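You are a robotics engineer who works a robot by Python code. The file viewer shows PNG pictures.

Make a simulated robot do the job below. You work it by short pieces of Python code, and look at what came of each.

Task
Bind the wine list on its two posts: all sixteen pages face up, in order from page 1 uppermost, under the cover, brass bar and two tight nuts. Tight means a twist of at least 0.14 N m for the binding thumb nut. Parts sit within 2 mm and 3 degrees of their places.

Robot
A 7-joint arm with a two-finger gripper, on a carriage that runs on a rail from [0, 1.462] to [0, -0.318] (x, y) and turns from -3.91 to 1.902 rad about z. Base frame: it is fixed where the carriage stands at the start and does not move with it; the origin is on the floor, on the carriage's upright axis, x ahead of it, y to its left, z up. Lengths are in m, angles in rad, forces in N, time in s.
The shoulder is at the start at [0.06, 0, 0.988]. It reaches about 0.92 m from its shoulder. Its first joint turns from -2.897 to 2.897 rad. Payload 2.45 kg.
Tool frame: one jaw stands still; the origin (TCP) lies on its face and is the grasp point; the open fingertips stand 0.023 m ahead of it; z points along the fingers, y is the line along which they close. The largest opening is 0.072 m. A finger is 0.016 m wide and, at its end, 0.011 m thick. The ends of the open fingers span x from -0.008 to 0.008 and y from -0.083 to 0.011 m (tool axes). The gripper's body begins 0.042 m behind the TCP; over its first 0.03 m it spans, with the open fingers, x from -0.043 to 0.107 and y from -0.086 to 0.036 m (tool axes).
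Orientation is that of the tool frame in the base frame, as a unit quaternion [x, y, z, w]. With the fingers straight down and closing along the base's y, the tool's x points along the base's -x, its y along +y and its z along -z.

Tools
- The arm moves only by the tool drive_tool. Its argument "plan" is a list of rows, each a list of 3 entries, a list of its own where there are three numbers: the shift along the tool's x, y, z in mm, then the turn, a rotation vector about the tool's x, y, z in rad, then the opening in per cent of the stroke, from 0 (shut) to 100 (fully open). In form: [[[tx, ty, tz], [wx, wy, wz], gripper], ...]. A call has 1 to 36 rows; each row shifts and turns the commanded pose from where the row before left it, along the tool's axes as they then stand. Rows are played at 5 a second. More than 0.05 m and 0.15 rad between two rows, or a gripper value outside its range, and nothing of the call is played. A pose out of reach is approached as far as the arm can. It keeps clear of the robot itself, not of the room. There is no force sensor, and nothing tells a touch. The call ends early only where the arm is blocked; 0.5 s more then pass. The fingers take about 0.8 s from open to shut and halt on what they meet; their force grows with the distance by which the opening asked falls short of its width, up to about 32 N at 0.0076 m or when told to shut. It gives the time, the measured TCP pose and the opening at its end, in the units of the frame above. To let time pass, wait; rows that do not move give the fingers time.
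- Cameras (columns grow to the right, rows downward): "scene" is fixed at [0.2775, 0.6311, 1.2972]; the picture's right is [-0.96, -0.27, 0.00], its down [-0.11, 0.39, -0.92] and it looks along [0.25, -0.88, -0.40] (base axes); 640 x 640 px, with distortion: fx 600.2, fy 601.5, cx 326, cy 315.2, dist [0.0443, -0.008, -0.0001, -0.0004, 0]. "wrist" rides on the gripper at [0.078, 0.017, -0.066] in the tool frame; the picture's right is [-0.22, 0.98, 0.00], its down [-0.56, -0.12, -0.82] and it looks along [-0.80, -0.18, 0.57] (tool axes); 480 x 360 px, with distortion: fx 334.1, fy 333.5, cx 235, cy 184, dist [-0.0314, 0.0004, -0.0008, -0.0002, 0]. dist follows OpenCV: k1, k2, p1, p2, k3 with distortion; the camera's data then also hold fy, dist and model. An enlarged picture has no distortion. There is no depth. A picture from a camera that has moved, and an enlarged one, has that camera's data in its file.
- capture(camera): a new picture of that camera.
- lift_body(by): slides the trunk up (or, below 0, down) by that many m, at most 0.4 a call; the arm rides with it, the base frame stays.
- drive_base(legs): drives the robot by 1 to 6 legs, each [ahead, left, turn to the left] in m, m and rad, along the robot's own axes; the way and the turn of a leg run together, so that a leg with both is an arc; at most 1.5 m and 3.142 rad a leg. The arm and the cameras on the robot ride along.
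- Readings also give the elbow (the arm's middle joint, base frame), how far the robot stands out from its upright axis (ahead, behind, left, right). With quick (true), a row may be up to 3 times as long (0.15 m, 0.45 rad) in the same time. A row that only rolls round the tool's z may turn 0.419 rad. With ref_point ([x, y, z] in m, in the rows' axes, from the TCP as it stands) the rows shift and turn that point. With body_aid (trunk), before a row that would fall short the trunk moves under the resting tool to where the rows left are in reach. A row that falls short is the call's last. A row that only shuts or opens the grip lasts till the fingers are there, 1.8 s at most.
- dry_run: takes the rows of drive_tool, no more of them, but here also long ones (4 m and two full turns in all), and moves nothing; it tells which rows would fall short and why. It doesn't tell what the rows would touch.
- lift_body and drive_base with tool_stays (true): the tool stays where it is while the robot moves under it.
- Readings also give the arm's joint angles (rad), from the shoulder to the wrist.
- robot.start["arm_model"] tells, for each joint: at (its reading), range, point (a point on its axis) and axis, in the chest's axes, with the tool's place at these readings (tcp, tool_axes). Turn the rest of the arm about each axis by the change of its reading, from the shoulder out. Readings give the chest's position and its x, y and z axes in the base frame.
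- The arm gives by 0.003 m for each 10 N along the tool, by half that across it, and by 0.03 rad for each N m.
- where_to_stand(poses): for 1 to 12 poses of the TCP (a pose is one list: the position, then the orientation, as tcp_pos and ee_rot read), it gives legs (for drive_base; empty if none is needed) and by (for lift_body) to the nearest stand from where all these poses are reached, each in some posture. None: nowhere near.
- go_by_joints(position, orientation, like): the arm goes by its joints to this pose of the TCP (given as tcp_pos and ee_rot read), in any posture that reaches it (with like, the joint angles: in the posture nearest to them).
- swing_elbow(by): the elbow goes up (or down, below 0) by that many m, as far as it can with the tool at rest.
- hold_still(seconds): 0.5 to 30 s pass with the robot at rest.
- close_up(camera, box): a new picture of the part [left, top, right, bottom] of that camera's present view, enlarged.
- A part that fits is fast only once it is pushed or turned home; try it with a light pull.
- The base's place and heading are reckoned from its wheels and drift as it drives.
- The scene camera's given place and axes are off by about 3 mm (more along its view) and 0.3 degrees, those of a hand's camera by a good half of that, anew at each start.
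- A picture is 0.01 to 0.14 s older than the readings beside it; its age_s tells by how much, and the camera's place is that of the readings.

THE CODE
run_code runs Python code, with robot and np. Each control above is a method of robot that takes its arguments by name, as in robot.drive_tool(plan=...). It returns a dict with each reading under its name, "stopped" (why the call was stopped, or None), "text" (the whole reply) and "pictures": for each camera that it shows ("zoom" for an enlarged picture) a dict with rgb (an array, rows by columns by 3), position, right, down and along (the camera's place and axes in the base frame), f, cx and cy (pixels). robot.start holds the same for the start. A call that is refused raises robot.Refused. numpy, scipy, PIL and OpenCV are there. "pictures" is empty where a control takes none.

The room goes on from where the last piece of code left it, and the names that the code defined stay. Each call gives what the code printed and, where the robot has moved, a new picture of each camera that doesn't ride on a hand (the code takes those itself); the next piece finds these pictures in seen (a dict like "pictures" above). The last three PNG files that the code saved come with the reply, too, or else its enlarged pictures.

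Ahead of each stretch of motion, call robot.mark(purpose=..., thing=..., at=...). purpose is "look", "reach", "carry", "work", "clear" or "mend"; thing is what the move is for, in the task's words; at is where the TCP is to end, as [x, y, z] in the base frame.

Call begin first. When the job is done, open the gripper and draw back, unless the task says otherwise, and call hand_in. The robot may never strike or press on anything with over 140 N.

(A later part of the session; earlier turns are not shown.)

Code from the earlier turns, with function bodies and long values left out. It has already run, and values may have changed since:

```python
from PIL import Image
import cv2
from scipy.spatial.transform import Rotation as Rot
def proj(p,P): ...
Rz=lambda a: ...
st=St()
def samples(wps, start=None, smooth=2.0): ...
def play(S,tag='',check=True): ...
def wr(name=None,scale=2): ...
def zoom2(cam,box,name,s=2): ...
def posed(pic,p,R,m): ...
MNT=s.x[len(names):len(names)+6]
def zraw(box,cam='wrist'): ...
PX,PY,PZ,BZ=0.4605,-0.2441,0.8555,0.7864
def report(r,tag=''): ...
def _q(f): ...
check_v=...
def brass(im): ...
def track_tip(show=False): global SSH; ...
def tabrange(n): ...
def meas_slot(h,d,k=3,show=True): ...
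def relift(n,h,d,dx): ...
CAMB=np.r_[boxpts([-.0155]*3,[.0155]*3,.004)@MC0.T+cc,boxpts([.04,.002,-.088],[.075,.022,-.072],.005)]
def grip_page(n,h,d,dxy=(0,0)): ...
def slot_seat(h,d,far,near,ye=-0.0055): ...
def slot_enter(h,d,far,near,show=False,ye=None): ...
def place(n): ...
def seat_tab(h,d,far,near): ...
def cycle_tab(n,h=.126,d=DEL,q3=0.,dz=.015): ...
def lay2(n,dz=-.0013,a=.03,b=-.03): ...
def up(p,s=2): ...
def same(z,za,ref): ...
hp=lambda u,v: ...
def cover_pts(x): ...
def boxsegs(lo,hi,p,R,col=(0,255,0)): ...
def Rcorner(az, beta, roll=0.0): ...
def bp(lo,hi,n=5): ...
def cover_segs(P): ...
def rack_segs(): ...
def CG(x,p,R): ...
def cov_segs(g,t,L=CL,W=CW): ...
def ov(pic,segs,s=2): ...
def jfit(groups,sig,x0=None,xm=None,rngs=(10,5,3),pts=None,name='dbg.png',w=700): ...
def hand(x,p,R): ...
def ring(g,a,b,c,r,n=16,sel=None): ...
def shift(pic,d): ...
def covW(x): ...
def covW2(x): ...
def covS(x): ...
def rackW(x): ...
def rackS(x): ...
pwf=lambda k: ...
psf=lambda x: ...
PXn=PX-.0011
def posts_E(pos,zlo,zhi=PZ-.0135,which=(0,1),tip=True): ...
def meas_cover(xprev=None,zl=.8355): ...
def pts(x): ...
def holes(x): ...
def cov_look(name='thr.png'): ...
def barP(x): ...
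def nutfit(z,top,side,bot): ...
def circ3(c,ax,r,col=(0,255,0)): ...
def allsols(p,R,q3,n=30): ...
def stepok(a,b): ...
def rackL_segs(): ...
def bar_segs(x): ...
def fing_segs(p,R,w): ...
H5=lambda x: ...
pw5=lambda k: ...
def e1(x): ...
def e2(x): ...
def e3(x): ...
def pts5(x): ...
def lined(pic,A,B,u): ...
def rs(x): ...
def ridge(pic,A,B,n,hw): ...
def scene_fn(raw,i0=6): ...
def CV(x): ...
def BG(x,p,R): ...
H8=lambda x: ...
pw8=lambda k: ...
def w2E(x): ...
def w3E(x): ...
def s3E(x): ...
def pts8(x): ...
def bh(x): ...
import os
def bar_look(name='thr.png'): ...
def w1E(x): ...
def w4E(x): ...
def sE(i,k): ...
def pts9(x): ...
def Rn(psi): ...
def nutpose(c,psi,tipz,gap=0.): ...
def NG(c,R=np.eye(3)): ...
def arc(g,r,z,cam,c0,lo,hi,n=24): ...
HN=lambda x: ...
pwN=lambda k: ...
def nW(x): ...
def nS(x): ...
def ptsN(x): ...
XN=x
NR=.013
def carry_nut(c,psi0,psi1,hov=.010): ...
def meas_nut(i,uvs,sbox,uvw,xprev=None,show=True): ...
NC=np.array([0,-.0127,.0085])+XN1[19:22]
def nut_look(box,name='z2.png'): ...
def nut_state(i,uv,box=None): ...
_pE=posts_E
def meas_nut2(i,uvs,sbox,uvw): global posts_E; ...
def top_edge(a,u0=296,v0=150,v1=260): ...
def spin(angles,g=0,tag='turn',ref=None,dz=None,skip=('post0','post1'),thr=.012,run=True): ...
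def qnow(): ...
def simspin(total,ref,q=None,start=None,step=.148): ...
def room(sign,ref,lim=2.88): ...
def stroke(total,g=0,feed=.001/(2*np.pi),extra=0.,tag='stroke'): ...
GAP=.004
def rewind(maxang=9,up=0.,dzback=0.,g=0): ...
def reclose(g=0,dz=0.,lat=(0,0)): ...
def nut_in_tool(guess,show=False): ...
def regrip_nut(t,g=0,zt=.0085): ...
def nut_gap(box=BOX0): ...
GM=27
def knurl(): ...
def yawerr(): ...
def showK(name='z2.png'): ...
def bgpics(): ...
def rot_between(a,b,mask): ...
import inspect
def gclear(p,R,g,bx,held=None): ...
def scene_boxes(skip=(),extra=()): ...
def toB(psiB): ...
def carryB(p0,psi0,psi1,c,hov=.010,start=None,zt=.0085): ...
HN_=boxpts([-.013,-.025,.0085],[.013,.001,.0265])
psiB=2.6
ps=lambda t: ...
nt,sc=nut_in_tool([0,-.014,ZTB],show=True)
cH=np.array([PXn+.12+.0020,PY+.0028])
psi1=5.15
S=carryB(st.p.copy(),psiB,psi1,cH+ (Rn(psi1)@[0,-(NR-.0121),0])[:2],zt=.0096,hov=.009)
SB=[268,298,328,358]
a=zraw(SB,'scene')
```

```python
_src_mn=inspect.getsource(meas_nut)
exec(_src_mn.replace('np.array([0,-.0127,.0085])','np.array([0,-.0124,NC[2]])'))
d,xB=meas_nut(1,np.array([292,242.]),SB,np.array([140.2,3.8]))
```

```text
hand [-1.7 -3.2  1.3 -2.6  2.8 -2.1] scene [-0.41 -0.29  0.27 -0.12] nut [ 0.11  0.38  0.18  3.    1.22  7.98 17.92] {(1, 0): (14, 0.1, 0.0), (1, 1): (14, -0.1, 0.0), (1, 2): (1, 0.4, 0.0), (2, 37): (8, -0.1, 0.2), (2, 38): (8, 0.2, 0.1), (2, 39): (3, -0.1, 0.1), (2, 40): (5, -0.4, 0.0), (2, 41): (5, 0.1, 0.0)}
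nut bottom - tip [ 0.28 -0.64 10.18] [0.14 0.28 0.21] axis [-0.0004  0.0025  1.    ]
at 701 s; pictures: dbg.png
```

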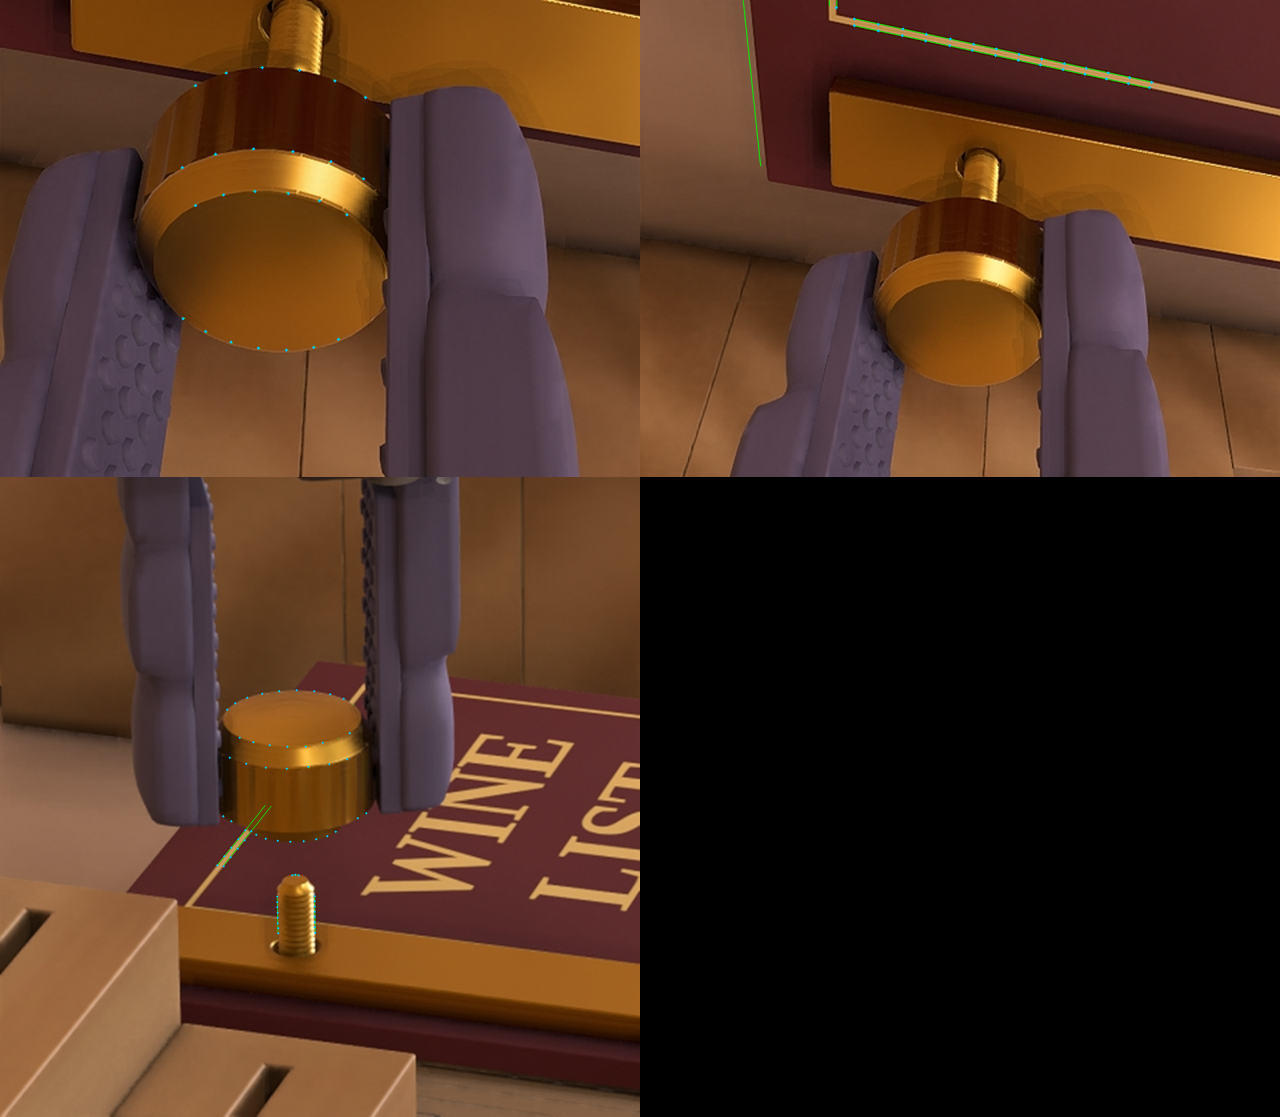

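```python
raw=zraw([170,40,240,92]);pic=posed(raw,*hand(xB,st.p,st.R),MNT);im=cv2.resize(raw['rgb'],None,fx=2.5,fy=2.5,interpolation=cv2.INTER_CUBIC).copy()
c0=np.array([PXn+.12,PY,0]);t=np.linspace(0,2*np.pi,60)
for r,z,col in((.003,.8436,(0,255,0)),(.004,.8436,(0,255,255)),(.003,.848,(0,255,0)),(.003,.852,(0,255,0))):
    U=proj(pic,c0+np.c_[r*np.cos(t),r*np.sin(t),z+0*t])*2.5+.75
    cv2.polylines(im,[np.round(U*16).astype(np.int32)],False,col,1,cv2.LINE_AA,4)
Image.fromarray(im).save('z.png');print(raw['rgb'].shape,xB[10:14]*1000)
```

```text
(358, 480, 3) [ 0.1243  1.0306 -4.4938 -0.3936]
at 701 s; pictures: z.png
```

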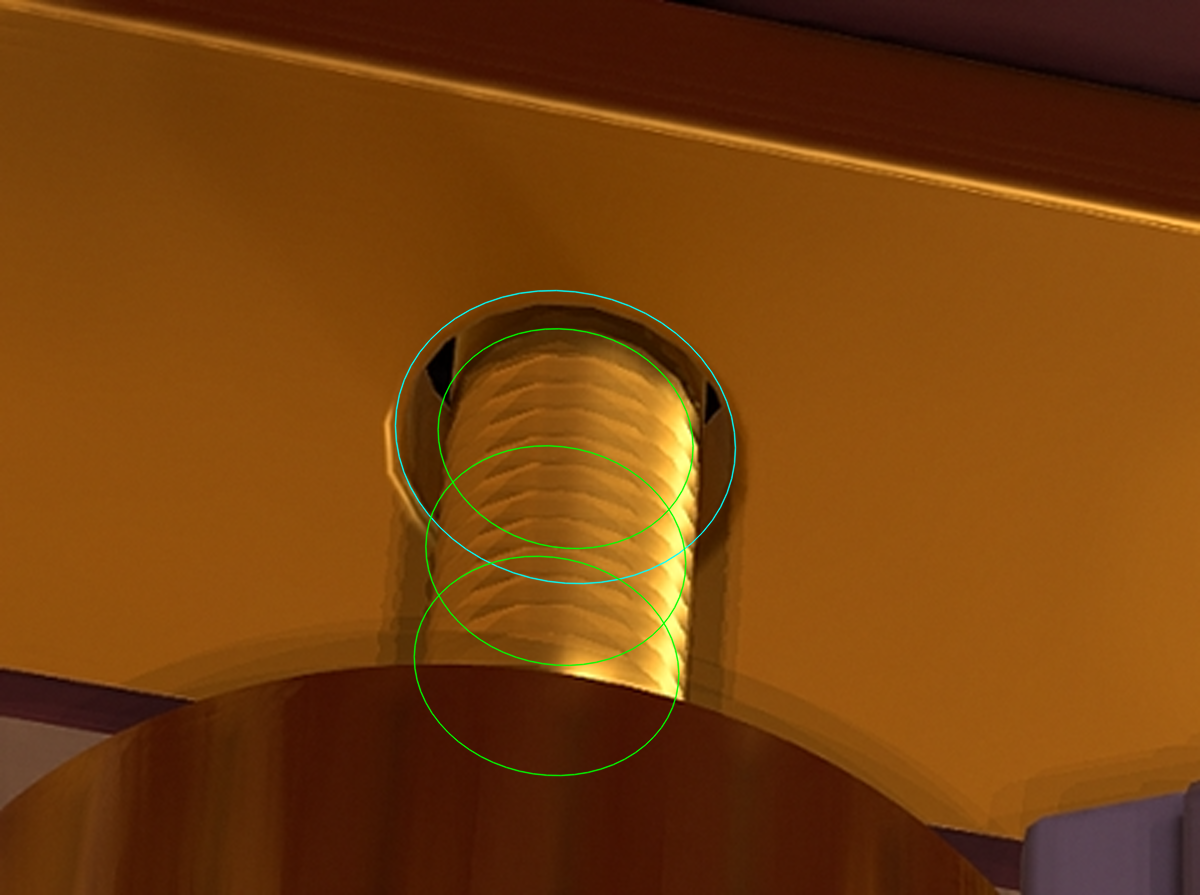

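```python
p0=st.p.copy();dl=np.array([-.0005,.0010,0])
S=samples([(p0+dl+[0,0,-.007],st.R,0,.006),(p0+dl+[0,0,-.0178],st.R,0,.003)],smooth=1.3)
check_v(S,skip=('nutB','post1'),tag='onPost')
robot.mark(purpose='carry',thing='second binding thumb nut onto the far post',at=[float(a) for a in S[-1][0]])
play(S,'onPost')
wr('w.png');a=zraw(SB,'scene');Image.fromarray(a['rgb']).save('z.png')
nt,sc=nut_in_tool([0.0002,-.0121,.0096])
```

```text
onPost 7 rows q [ 1.1   1.14  1.06  1.04 -1.45  1.68 -2.74] lim j7 0.23 |j6|min 1.68 vmax 0.01 {'fix': (12, 'stack', 6), 'mov': (12, 'stack', 6)}
onPost t 702.7 err [-1.2 -1.4  1.8] [-1.  6. -3.] w 0.0241 q [ 1.09  1.14  1.05  1.04 -1.44  1.68 -2.74] 
nut in tool [  0.55 -11.75   9.21] score 33 / 38
at 703 s; pictures: scene, w.png, z.png
```

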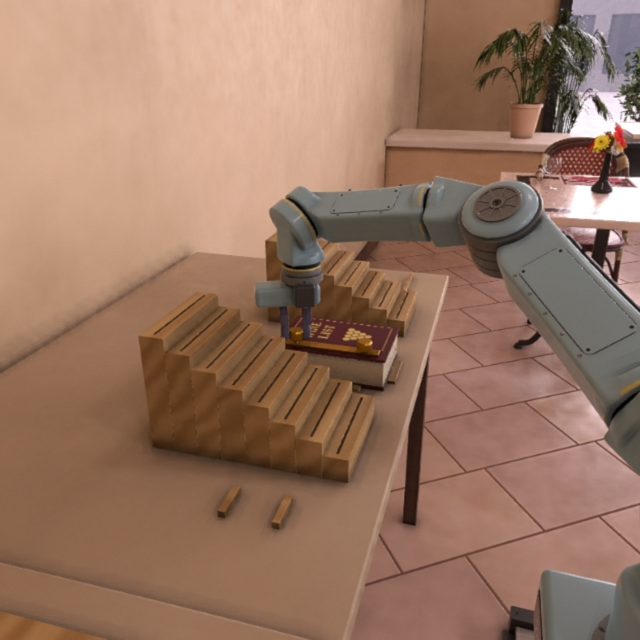

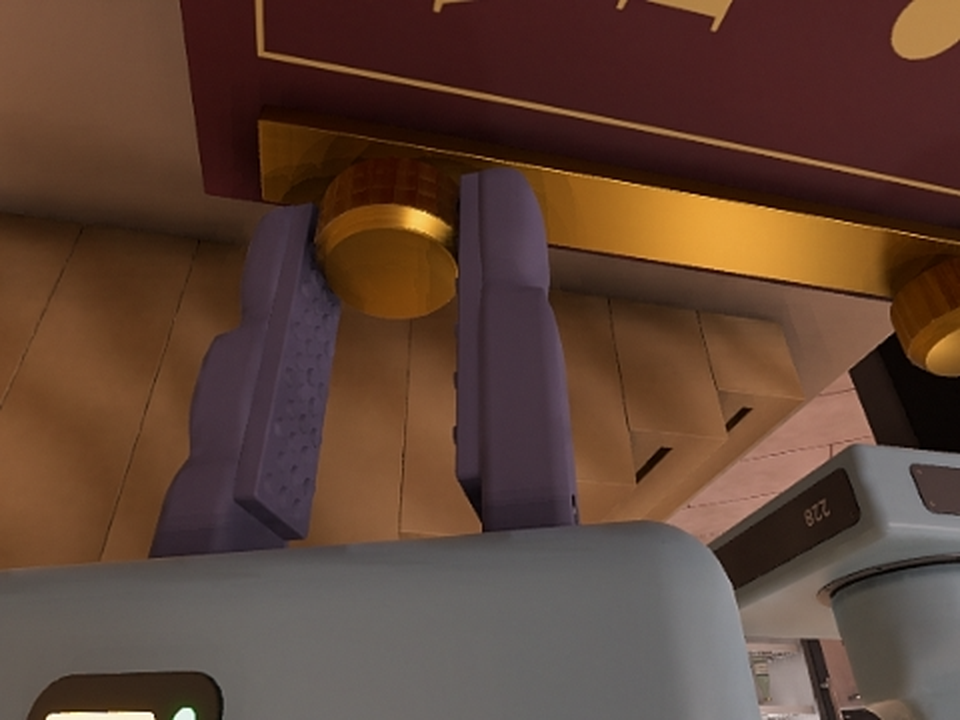

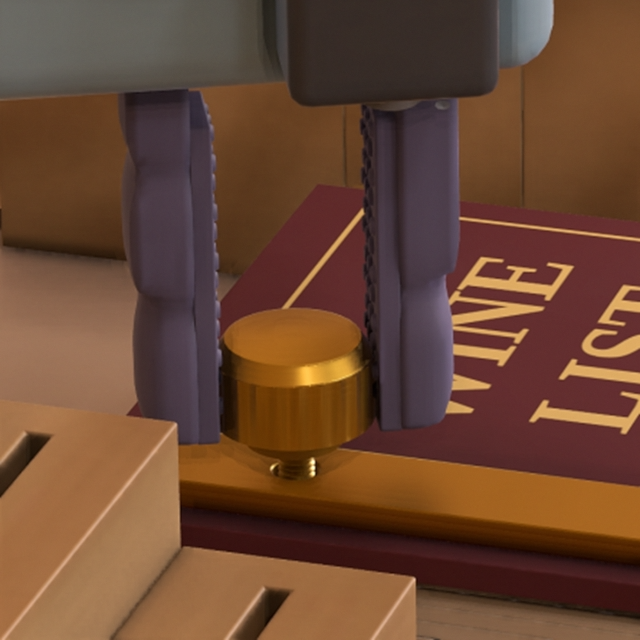

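```python
def meas_nut2(i,uvs,sbox,uvw):
    global posts_E
    posts_E=lambda *a,**k:[]
    try: return meas_nut(i,uvs,sbox,uvw)
    finally: posts_E=_pE
d,xB2=meas_nut2(1,np.array([292,337.]),SB,np.array([130.5,26.8]))
ref=NC*[1,1,0];tot=room(1,ref);print('room',tot)
Q,SS=simspin(tot,ref);check_v(SS,skip=('nutB','post1'),tag='stroke',thr=.02)
```

```text
hand [-1.1 -2.9  1.7 -4.   2.7 -4.1] scene [-0.32 -0.07 -0.14 -0.09] nut [ 0.59  0.59 -0.44  1.06  0.92  7.95 18.04] {(1, 0): (14, 0.1, 0.0), (1, 1): (14, -0.1, 0.0), (1, 2): (3, 0.0, 0.1), (1, 3): (3, 0.1, 0.1), (2, 37): (1, 0.5, 0.0), (2, 38): (1, -0.5, 0.0)}
nut bottom - tip [ 0.39  0.12 -6.76] [0.24 0.3  0.3 ] axis [0.0013 0.0043 1.    ]
room 5.617391304347826
stroke 38 rows q [ 0.98  1.05  0.71  0.98 -1.09  1.54  2.78] lim j7 0.22 |j6|min 1.54 vmax 0.16 {'fix': (12, 'stack', 0), 'mov': (12, 'stack', 0), 'body': (17, 'rackL5', 37), 'cam': (1, 'rackL6', 24)}
at 703 s; pictures: dbg.png
```

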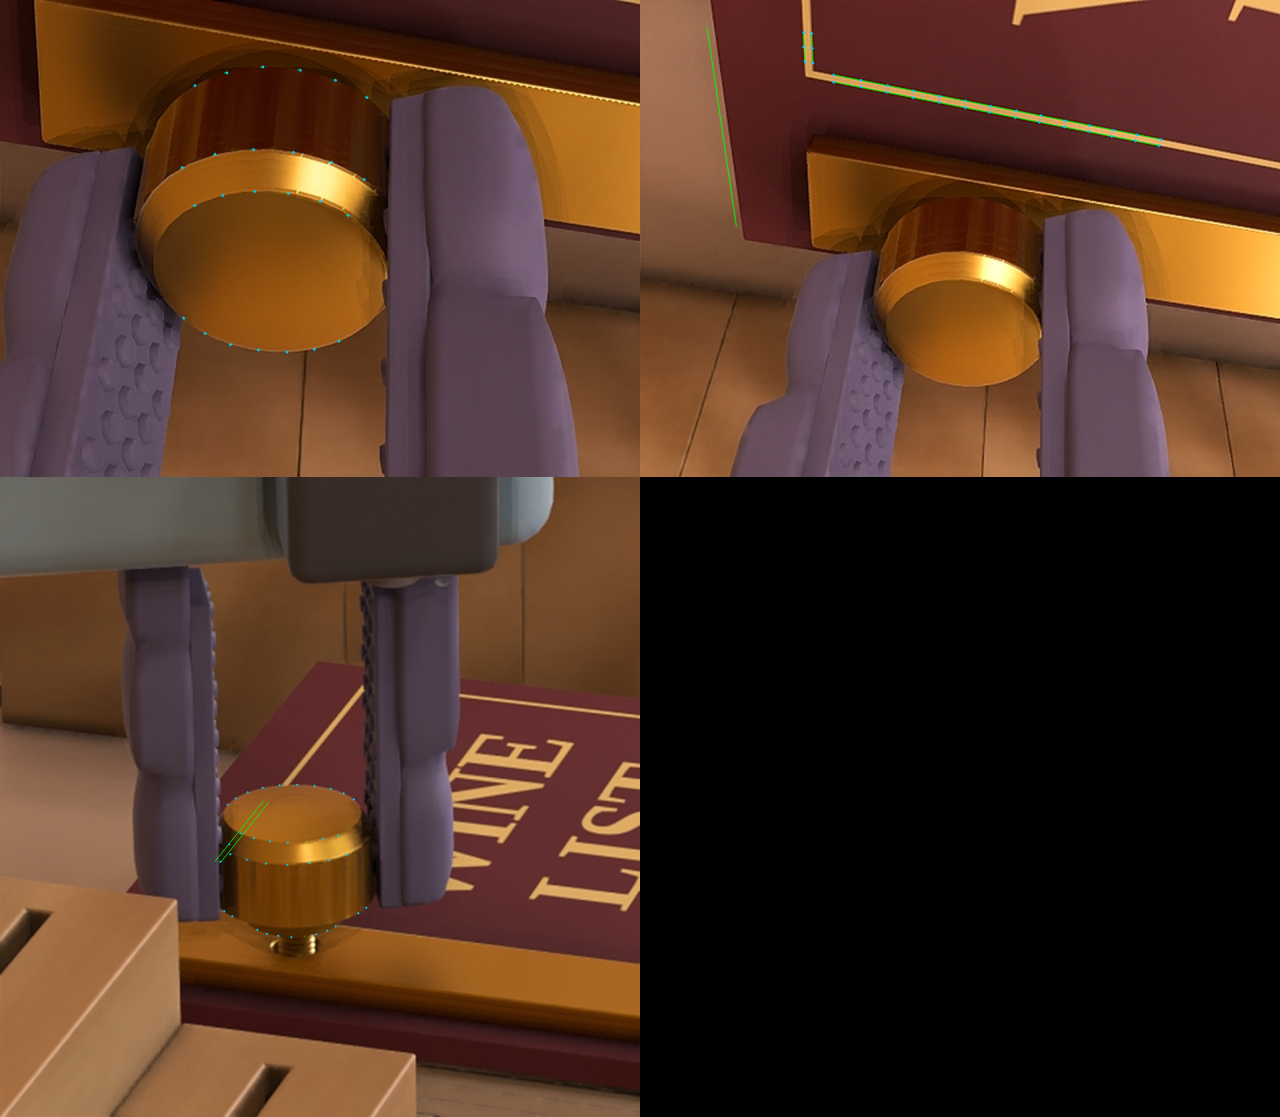

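```python
def trueclear(S,ref,ztop,zt,c=np.array([PXn+.12+.0003,PY+.001])):
    """clearance with the hand centred on the post; ztop = nut top at the start"""
    bx=scene_boxes(('post0','post1','nutB'));w={};z0=S[0][0][2]
    for p,R,g in S:
        pt=np.r_[c,ztop+zt+(p[2]-z0)]-R@ref
        for k,v in gclear(pt,R,g,bx).items():
            if k not in w or v[0]<w[k][0]:w[k]=(float(v[0]),v[1],round(float(np.degrees(np.arctan2(R[1,0],R[0,0])))))
    return w
ZTOP=PZ-.0068+.018
def spin(angles,g=0,tag='turn',ref=None,dz=None,skip=('post0','post1','nutB'),thr=.012,run=True):
    ref=NC*[1,1,0] if ref is None else ref;rows=[];S=[];p,R=st.p.copy(),st.R.copy()
    for k,a in enumerate(angles):
        d=0 if dz is None else dz[k];gg=g[k] if hasattr(g,'__len__') else g
        c=p+R@ref+d*R[:,2];R=R@Rz(a);p=c-R@ref;S.append((p,R,gg));rows.append([[0,0,float(d*1000)],[0,0,float(a)],float(gg)])
    q=check_v(S,skip=skip,thr=thr,tag=tag);assert st.margin>.02 and min(v[0] for k,v in st.worst.items() if k not in('fix','mov','cam'))>.004
    w=trueclear([(s[0],s[1],34) for s in S],ref,ZTOP,NC[2]);print('  true',{k:v for k,v in w.items() if v[0]<15});assert w['cam'][0]>2.5
    if not run:return q
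    r=robot.drive_tool(plan=rows,ref_point=[float(a) for a in ref]);st.p,st.R,st.g=S[-1];report(r,tag)
    if r['stopped']:print(r['text']);raise RuntimeError('stopped')
    return r
NC[:]=[.0004,-.0119,.0093]
robot.mark(purpose='work',thing='second binding thumb nut: screw down on the far post',at=[float(a) for a in st.p-[0,0,.005]])
stroke(3.1,g=0,extra=.0012,tag='stroke');TURN2=3.1
BOX1=[272,311,325,364];a=nut_look(BOX1)
zz=zoom2('scene',[230,255,370,395],'z.png',2)
```

```text
stroke 22 rows q [ 1.    1.12  0.91  0.97 -1.3   1.63  0.33] lim j7 0.37 |j6|min 1.62 vmax 0.15 {'fix': (10, 'stack', 21), 'mov': (10, 'stack', 21)}
  true {'fix': (12.0, 'stack', 117), 'mov': (12.0, 'stack', 117)}
stroke t 707.5 err [-1.9 -2.4  3.2] [-4.  0. -4.] w 0.0241 q [ 0.99  1.11  0.89  0.96 -1.28  1.62  0.32]
at 708 s; pictures: scene, z2.png, z.png
```

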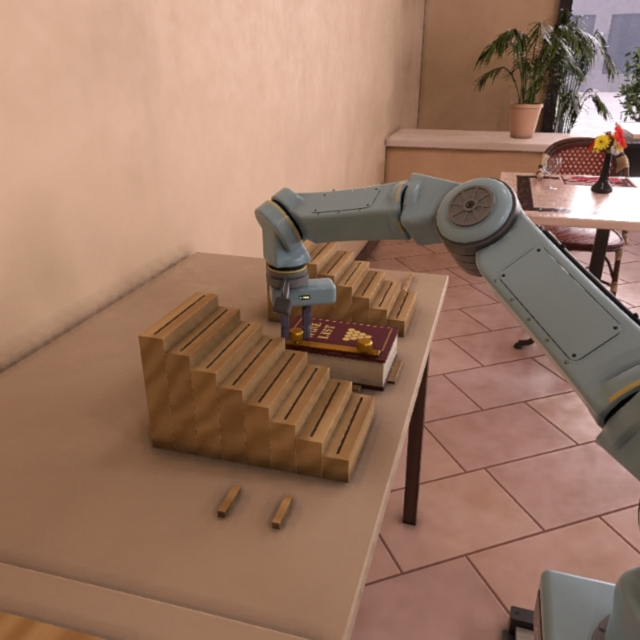

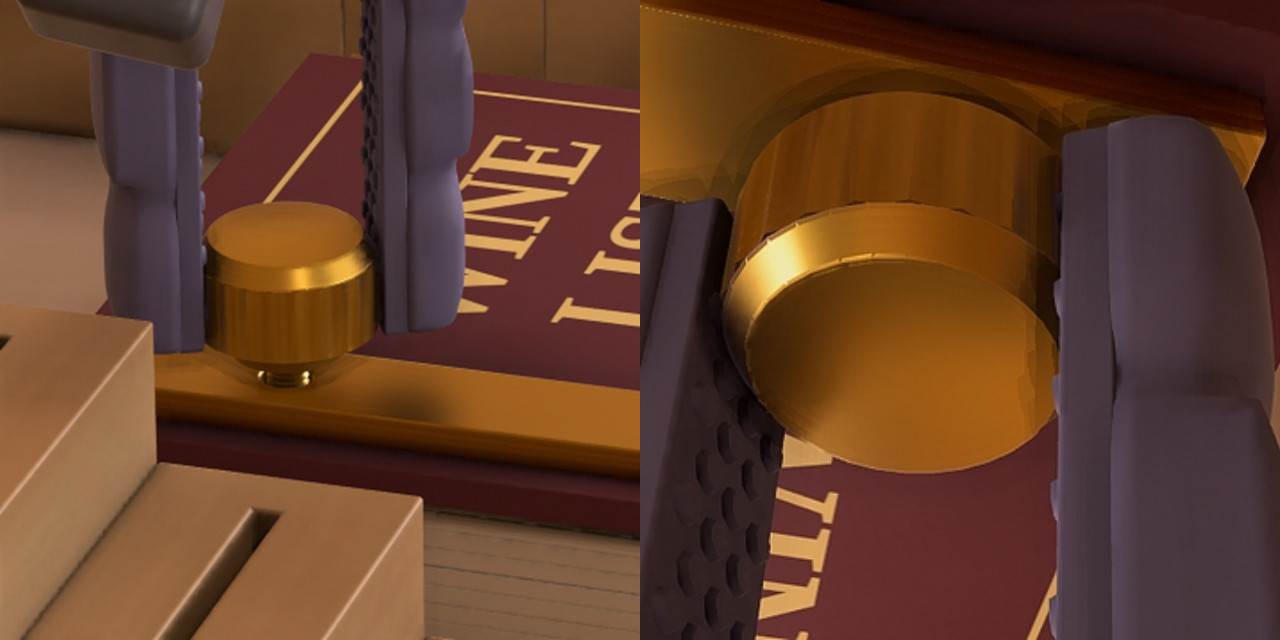

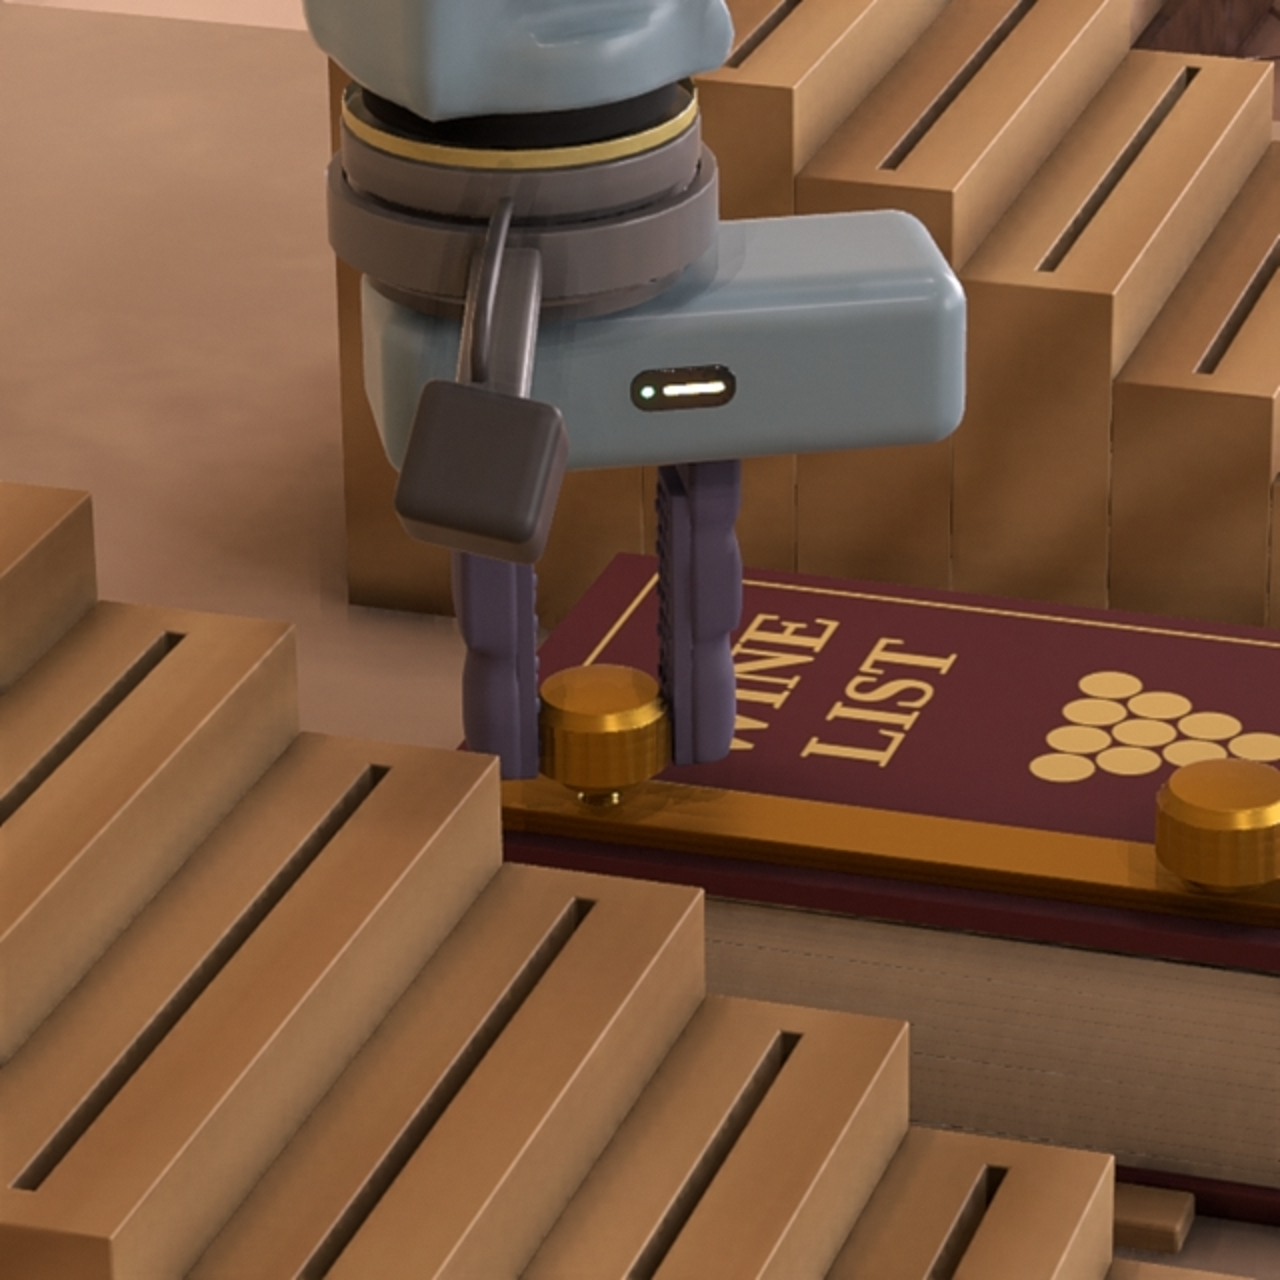

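```python
nt,sc=nut_in_tool([0.0004,-.0119,.0093])
raw=zraw([230,255,370,395],'scene');pic=scene_fn(raw)(xB2);im=cv2.resize(raw['rgb'],None,fx=2,fy=2,interpolation=cv2.INTER_CUBIC).copy()
c0=np.array([PXn+.12,PY,0]);Rr=Rot.from_quat(st.last['ee_rot']).as_matrix()
pt=np.r_[c0[:2],PZ-.0072+.018]-Rr@nt
for X,col in((CAMB,(0,255,0)),):
    for u in proj(pic,X@Rr.T+pt)*2+.5:cv2.circle(im,tuple(np.round(u).astype(int)),1,col,-1)
t=np.linspace(0,2*np.pi,40)
U=proj(pic,c0+np.c_[.0109*np.cos(t),.0109*np.sin(t),PZ-.0072+.018+0*t])*2+.5;cv2.polylines(im,[np.round(U*16).astype(np.int32)],False,(0,255,255),1,cv2.LINE_AA,4)
for k in(3,4,5,6):
    x0=.4224+.036*k;z=.8154+.02*k
    U=proj(pic,np.array([[x0,-.10,z],[x0,-.1504,z],[x0+.036,-.1504,z]]))*2+.5;cv2.polylines(im,[np.round(U*16).astype(np.int32)],False,(255,0,0),1,cv2.LINE_AA,4)
Image.fromarray(im).save('z.png')
```

```text
nut in tool [  0.53 -11.71   9.05] score 34 / 38
at 708 s; pictures: z.png
```

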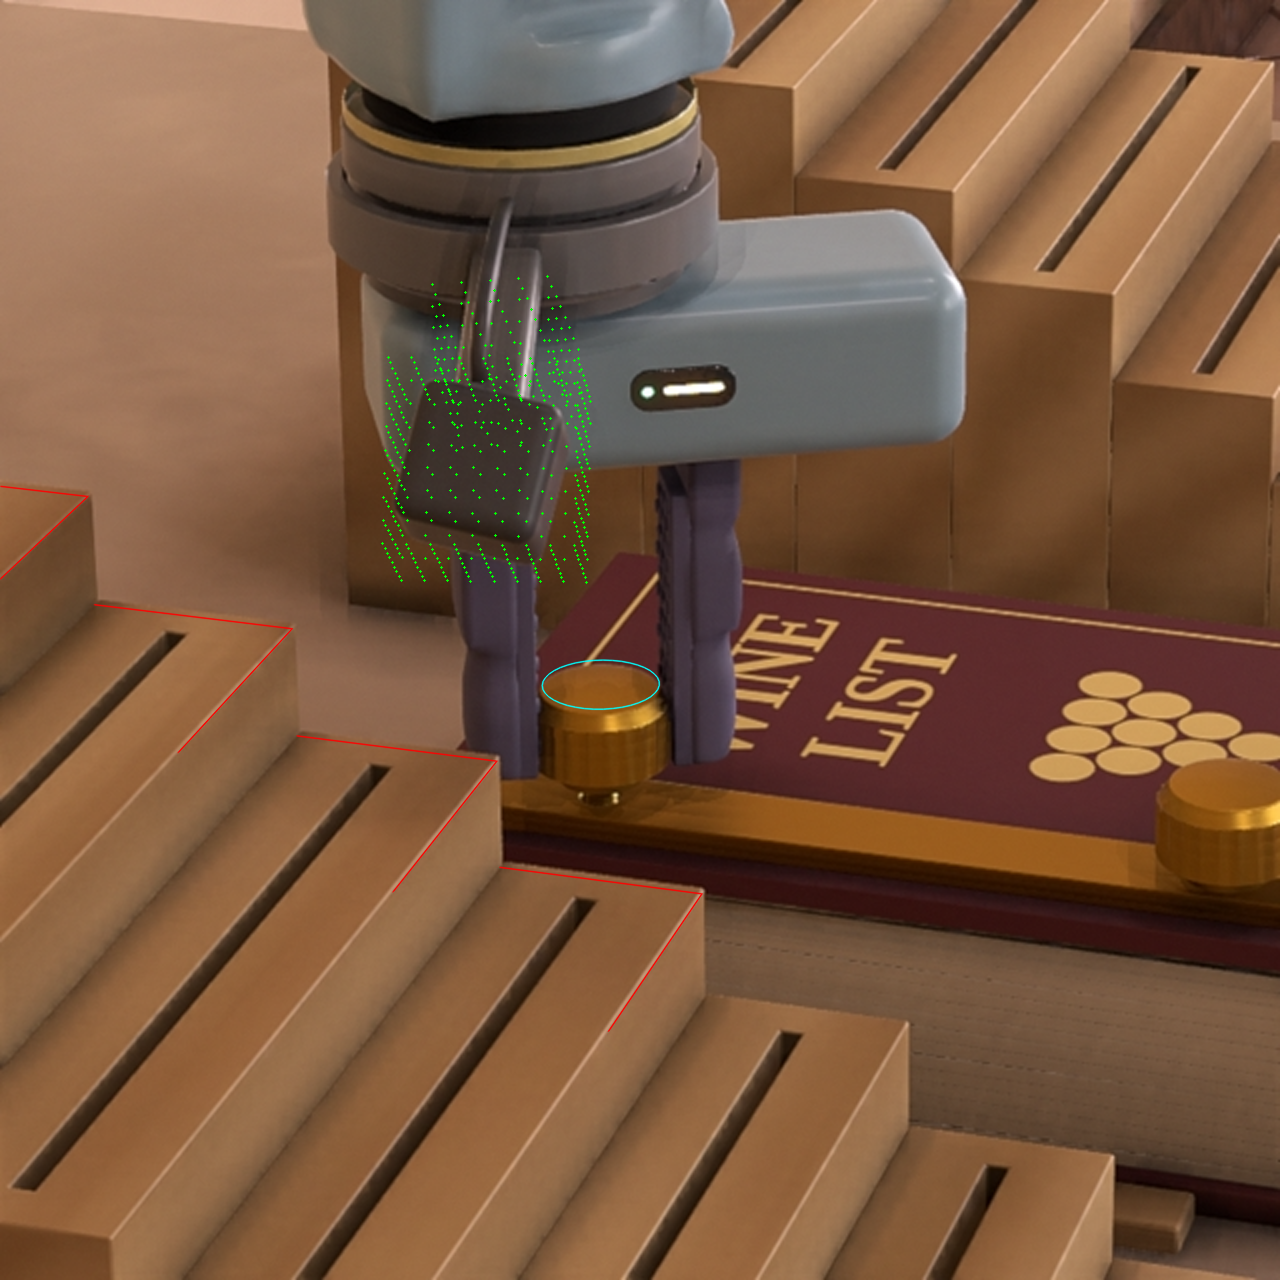

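```python
def depthB(guess,show=False):
    raw=zraw(BOX1,'scene');ps=scene_fn(raw)(xB);sp=np.array(raw['position']);c0=np.array([PXn+.12,PY,PZ]);rt,rb,ch,kb=XN[9:13]
    def nS(x):
        g=NG(c0+[x[0],0,x[1]+.01794]);return arc(g,rt,0,sp,c0,2.2,3.2,n=36)+arc(g,rt,0,sp,c0,0,.8,n=36)+arc(g,rb,-ch,sp,c0,0,.7,n=36)
    out=[]
    for d0 in(0,-.0005,.0005):
        x,C,info=jfit([(raw,lambda x:ps,nS,.8,.6)],[.002,.01],[0,-guess+d0],None,rngs=(9,4,3),w=640,name='dbg0.png');out.append(x)
    if not show:os.remove('dbg0.png')
    out=np.array(out);x=np.median(out,0);print('nut dx %.2f depth'%(x[0]*1000),(-out[:,1]*1000).round(2));return -x[1]
dB=depthB(.0076,True);ZTOP=PZ-dB+.018
ref=NC*[1,1,0];tot=room(1,ref);print(tot)
n=int(np.ceil(tot/.148+.5));q=spin([tot/n]*n,g=0,dz=[tot/n*.001/6.283]*n,run=False)
```

```text
nut dx 0.14 depth [7.72 7.72 7.66]
2.5130434782608693
turn 18 rows q [ 0.97  1.05  0.68  0.99 -1.05  1.53  2.77] lim j7 0.23 |j6|min 1.53 vmax 0.14 {'fix': (10, 'stack', 17), 'mov': (10, 'stack', 17), 'cam': (0, 'rackL6', 4)}
  true {'fix': (12.3, 'stack', -11), 'mov': (12.3, 'stack', -11), 'cam': (3.1, 'rackL6', 85)}
at 708 s; pictures: dbg0.png
```

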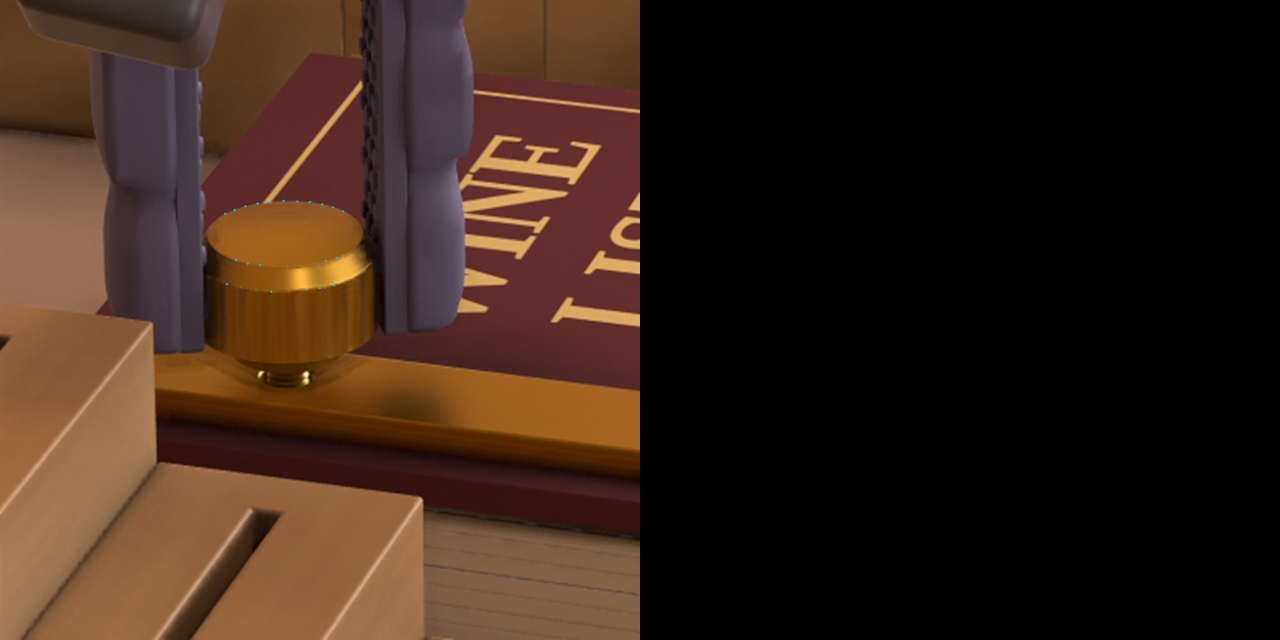

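```python
stroke(2.5,g=0,extra=-.0004,tag='stroke');TURN2+=2.5
a=nut_look(BOX1);nt,sc=nut_in_tool([0.0004,-.0119,.0093])
```

```text
stroke 18 rows q [ 0.97  1.05  0.69  0.99 -1.06  1.53  2.76] lim j7 0.24 |j6|min 1.53 vmax 0.14 {'fix': (10, 'stack', 16), 'mov': (10, 'stack', 16), 'cam': (1, 'rackL6', 4)}
  true {'fix': (12.7, 'stack', 111), 'mov': (12.7, 'stack', 111), 'cam': (3.5, 'rackL6', 79)}
stroke t 711.5 err [-1.8 -2.3  2.7] [ 2. -0.  2.] w 0.0241 q [ 0.98  1.06  0.73  0.98 -1.1   1.56  2.75] 
nut in tool [  0.42 -11.81   9.12] score 35 / 38
at 711 s; pictures: scene, z2.png
```

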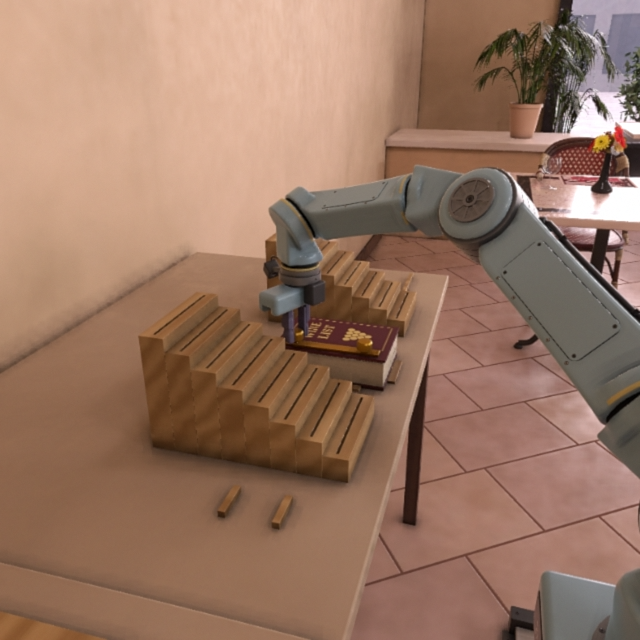

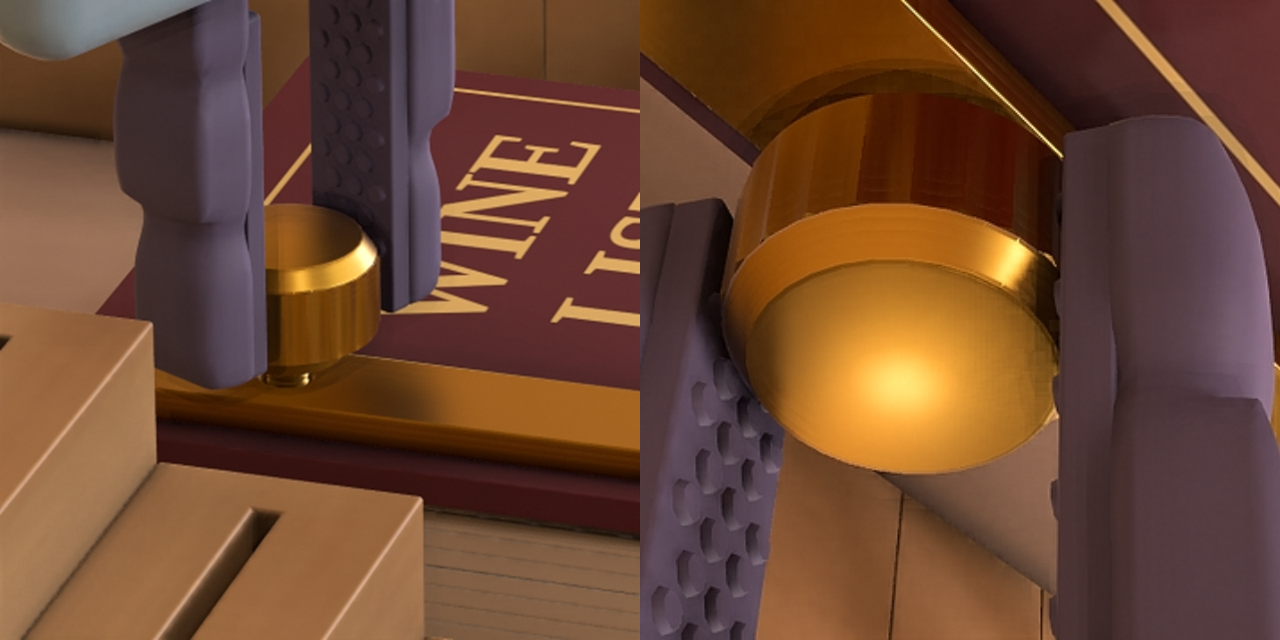

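```python
def rewind(maxang=9,up=0.003):
    p0=st.p.copy();R0=st.R.copy();ref=NC*[1,1,0]-[0,GAP+.001,0];p1=p0+R0@[0,GAP+.001,-up]
    Q,S=simspin(-6.8,ref,start=(p1,R0));i=np.argmax(-Q[:,6]>2.88);tot=min(6.8*i/len(Q),maxang)
    Q,S=simspin(-tot,ref,start=(p1,R0),step=.07);S=[(s[0],s[1],50) for s in S]
    check_v(S,start=(p1,R0,50),skip=('post0','post1','nutB'),thr=.012,tag='back');assert st.margin>.02 and min(v[0] for k,v in st.worst.items() if k not in('fix','mov','cam'))>.003 and st.worst['cam'][0]>.0005
    w=trueclear(S,ref,ZTOP+up,NC[2]);print('  true',{k:v for k,v in w.items() if v[0]<15});assert w['cam'][0]>3.5
    play([(p0+R0@[0,.0008,-up*.3],R0,47),(p1,R0,50)],'open',check=False)
    n=int(np.ceil(tot/.42+1));w=np.ones(n);w[0]=w[-1]=.5;a=-tot*w/w.sum()
    r=robot.drive_tool(plan=[[[0,0,0],[0,0,float(x)],50.] for x in a],ref_point=[float(x) for x in ref],quick=True);st.p,st.R,st.g=S[-1][0],S[-1][1],50;report(r,'back')
    if r['stopped']:print(r['text']);raise RuntimeError('stopped')
    return tot
ZTOP-=.0004
tot=rewind(up=.003);print(tot)
dB=depthB(.0081);ZTOP=PZ-dB+.018
nt,sc=nut_in_tool([0,-.017,.011],show=True);a=nut_look(BOX1)
```

```text
back 81 rows q [ 1.11  1.14  1.07  1.05 -1.45  1.67 -2.76] lim j7 0.24 |j6|min 1.56 vmax 0.07 {'cam': (0, 'rackL6', 27)}
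Traceback (most recent call last):
  File "code191", line 13, in <module>
    tot=rewind(up=.003);print(tot)
  File "code191", line 5, in rewind
    check_v(S,start=(p1,R0,50),skip=('post0','post1','nutB'),thr=.012,tag='back');assert st.margin>.02 and min(v[0] for k,v in st.worst.items() if k not in('fix','mov','cam'))>.003 and st.worst['cam'][0]>.0005
                                                                                         ^^^^^^^^^^^^^^^^^^^^^^^^^^^^^^^^^^^^^^^^^^^^^^^^^^^^^^^^^^^^^^^^^^^^^^^^^^^^^^^^^^^^^^^^^^^^^^^^^^^^^^^^^^^^^^^^^^^^^^^^
AssertionError
at 711 s; pictures: none, as the robot has not moved
```

```python
tot=rewind(up=.006);print(tot)
dB=depthB(.0081);ZTOP=PZ-dB+.018
nt,sc=nut_in_tool([0,-.017,.014],show=True);a=nut_look(BOX1)
```

```text
back 81 rows q [ 1.11  1.14  1.07  1.05 -1.44  1.68 -2.77] lim j7 0.24 |j6|min 1.57 vmax 0.08 {'cam': (3, 'rackL6', 27)}
  true {'cam': (6.0, 'rackL6', 85)}
open t 712.3 err [-1.9 -1.6  1.6] [ 2. -0.  2.] w 0.0361 q [ 0.98  1.05  0.72  0.96 -1.1   1.57  2.74] 
back t 715.9 err [-3.  -0.7  1.1] [1. 6. 8.] w 0.0361 q [ 1.1   1.13  1.06  1.04 -1.44  1.68 -2.78] 
5.617391304347826
nut dx 0.23 depth [8.08 8.11 8.08]
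nut in tool [  0.71 -16.74  13.19] score 36 / 40
at 716 s; pictures: scene, dbgn.png, z2.png
```

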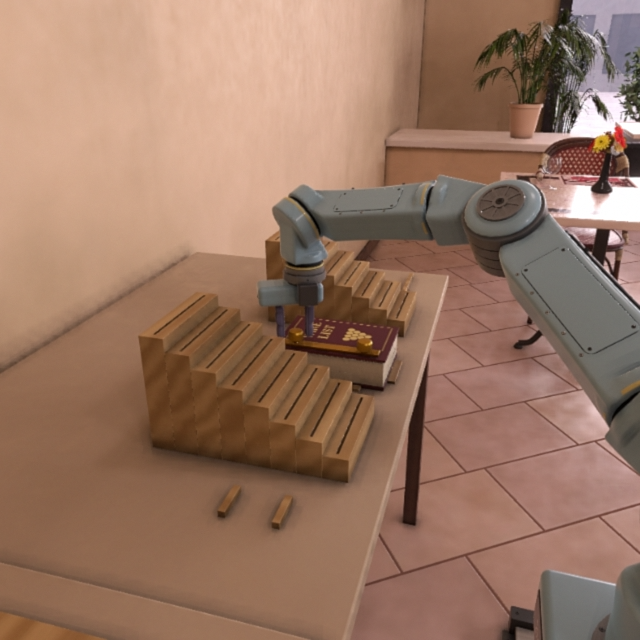

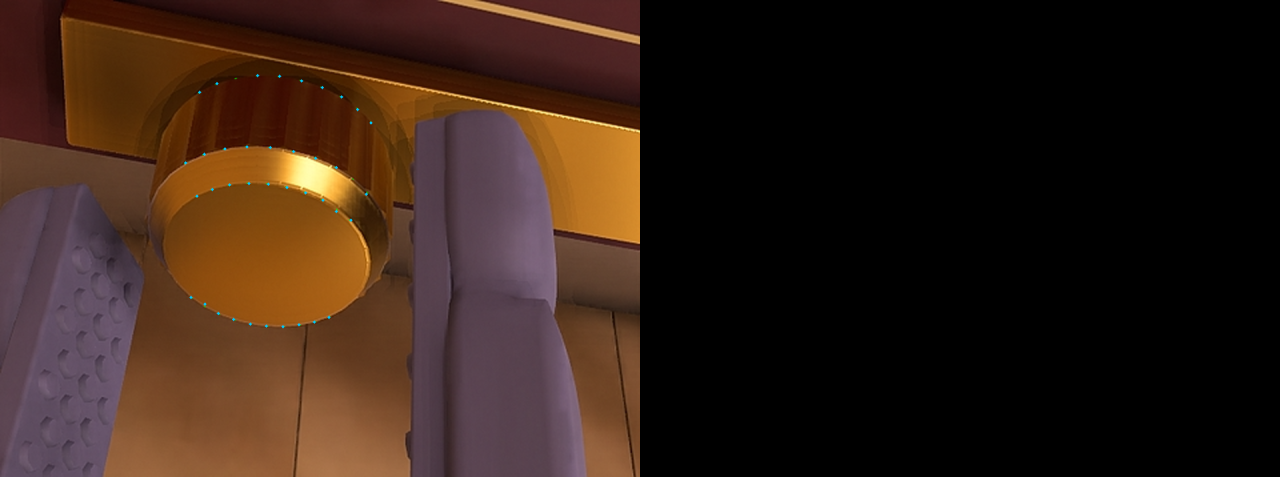

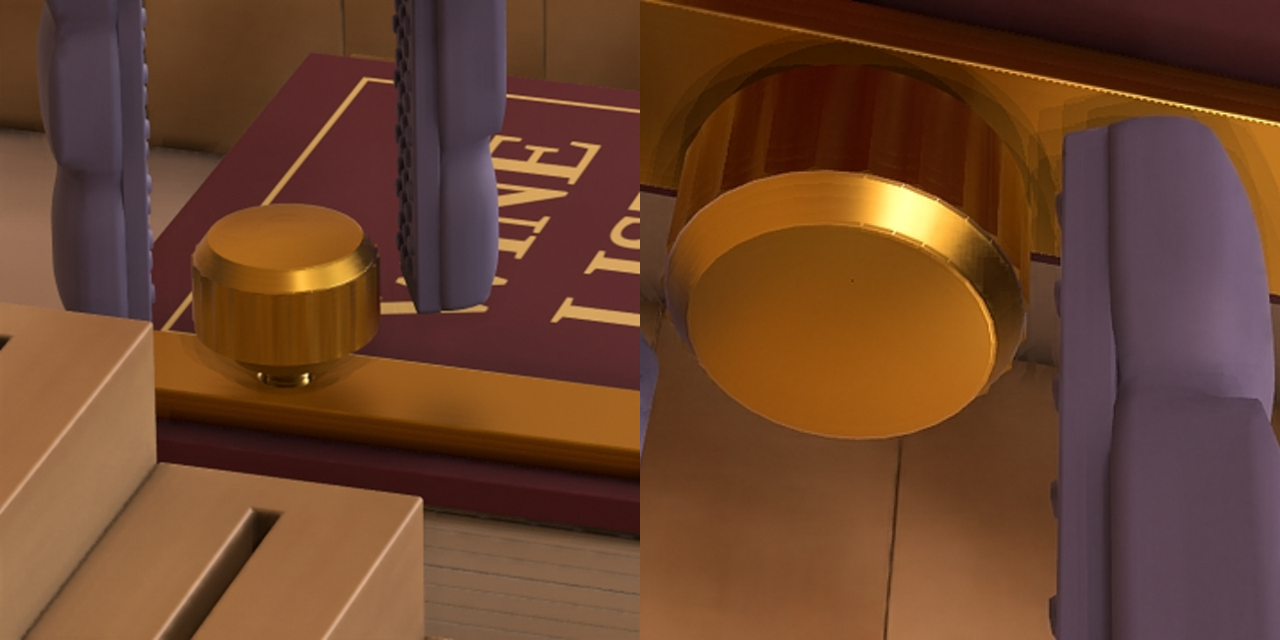

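```python
regrip_nut(nt,g=GM,zt=.011)
nt,sc=nut_in_tool([0,-.0123,.011]);NC[:]=[np.clip(nt[0],-.001,.001),-.0123,nt[2]]
ref=NC*[1,1,0];tot=room(1,ref);print(tot)
def stroke(total,g=0,feed=.001/(2*np.pi),extra=0.,tag='stroke'):
    n=int(np.ceil(total/.1495+.5))
    if 36<n<=39:n=36;total=min(total,.1495*35.5)
    w=np.ones(n);w[0]=w[-1]=.75;a=total*w/w.sum();dz=a*feed+extra/n
    for i in range(0,n,36):r=spin(list(a[i:i+36]),g=g,dz=list(dz[i:i+36]),tag=tag)
    return total
TURN2+=stroke(tot,g=GM);print(TURN2)
a=nut_look(BOX1);nt,sc=nut_in_tool(NC)
```

```text
close t 716.8 err [-1.5 -1.9  2. ] [0. 4. 1.] w 0.0248 q [ 1.09  1.14  1.05  1.03 -1.44  1.68 -2.78] 
nut in tool [ -0.01 -12.    11.36] score 36 / 38
5.617391304347826
stroke 36 rows q [ 0.98  1.07  0.74  0.95 -1.12  1.57  2.44] lim j7 0.35 |j6|min 1.57 vmax 0.16 {'cam': (1, 'rackL6', 24)}
  true {'fix': (13.6, 'stack', 24), 'mov': (13.6, 'stack', 24), 'cam': (3.2, 'rackL6', 84)}
stroke t 724.4 err [-2.6 -3.7  1.4] [ 2.  4. -0.] w 0.0248 q [ 0.99  1.08  0.78  0.95 -1.17  1.6   2.44] 
10.90725
nut in tool [ -0.16 -12.05  11.57] score 35 / 38
at 724 s; pictures: scene, z2.png
```

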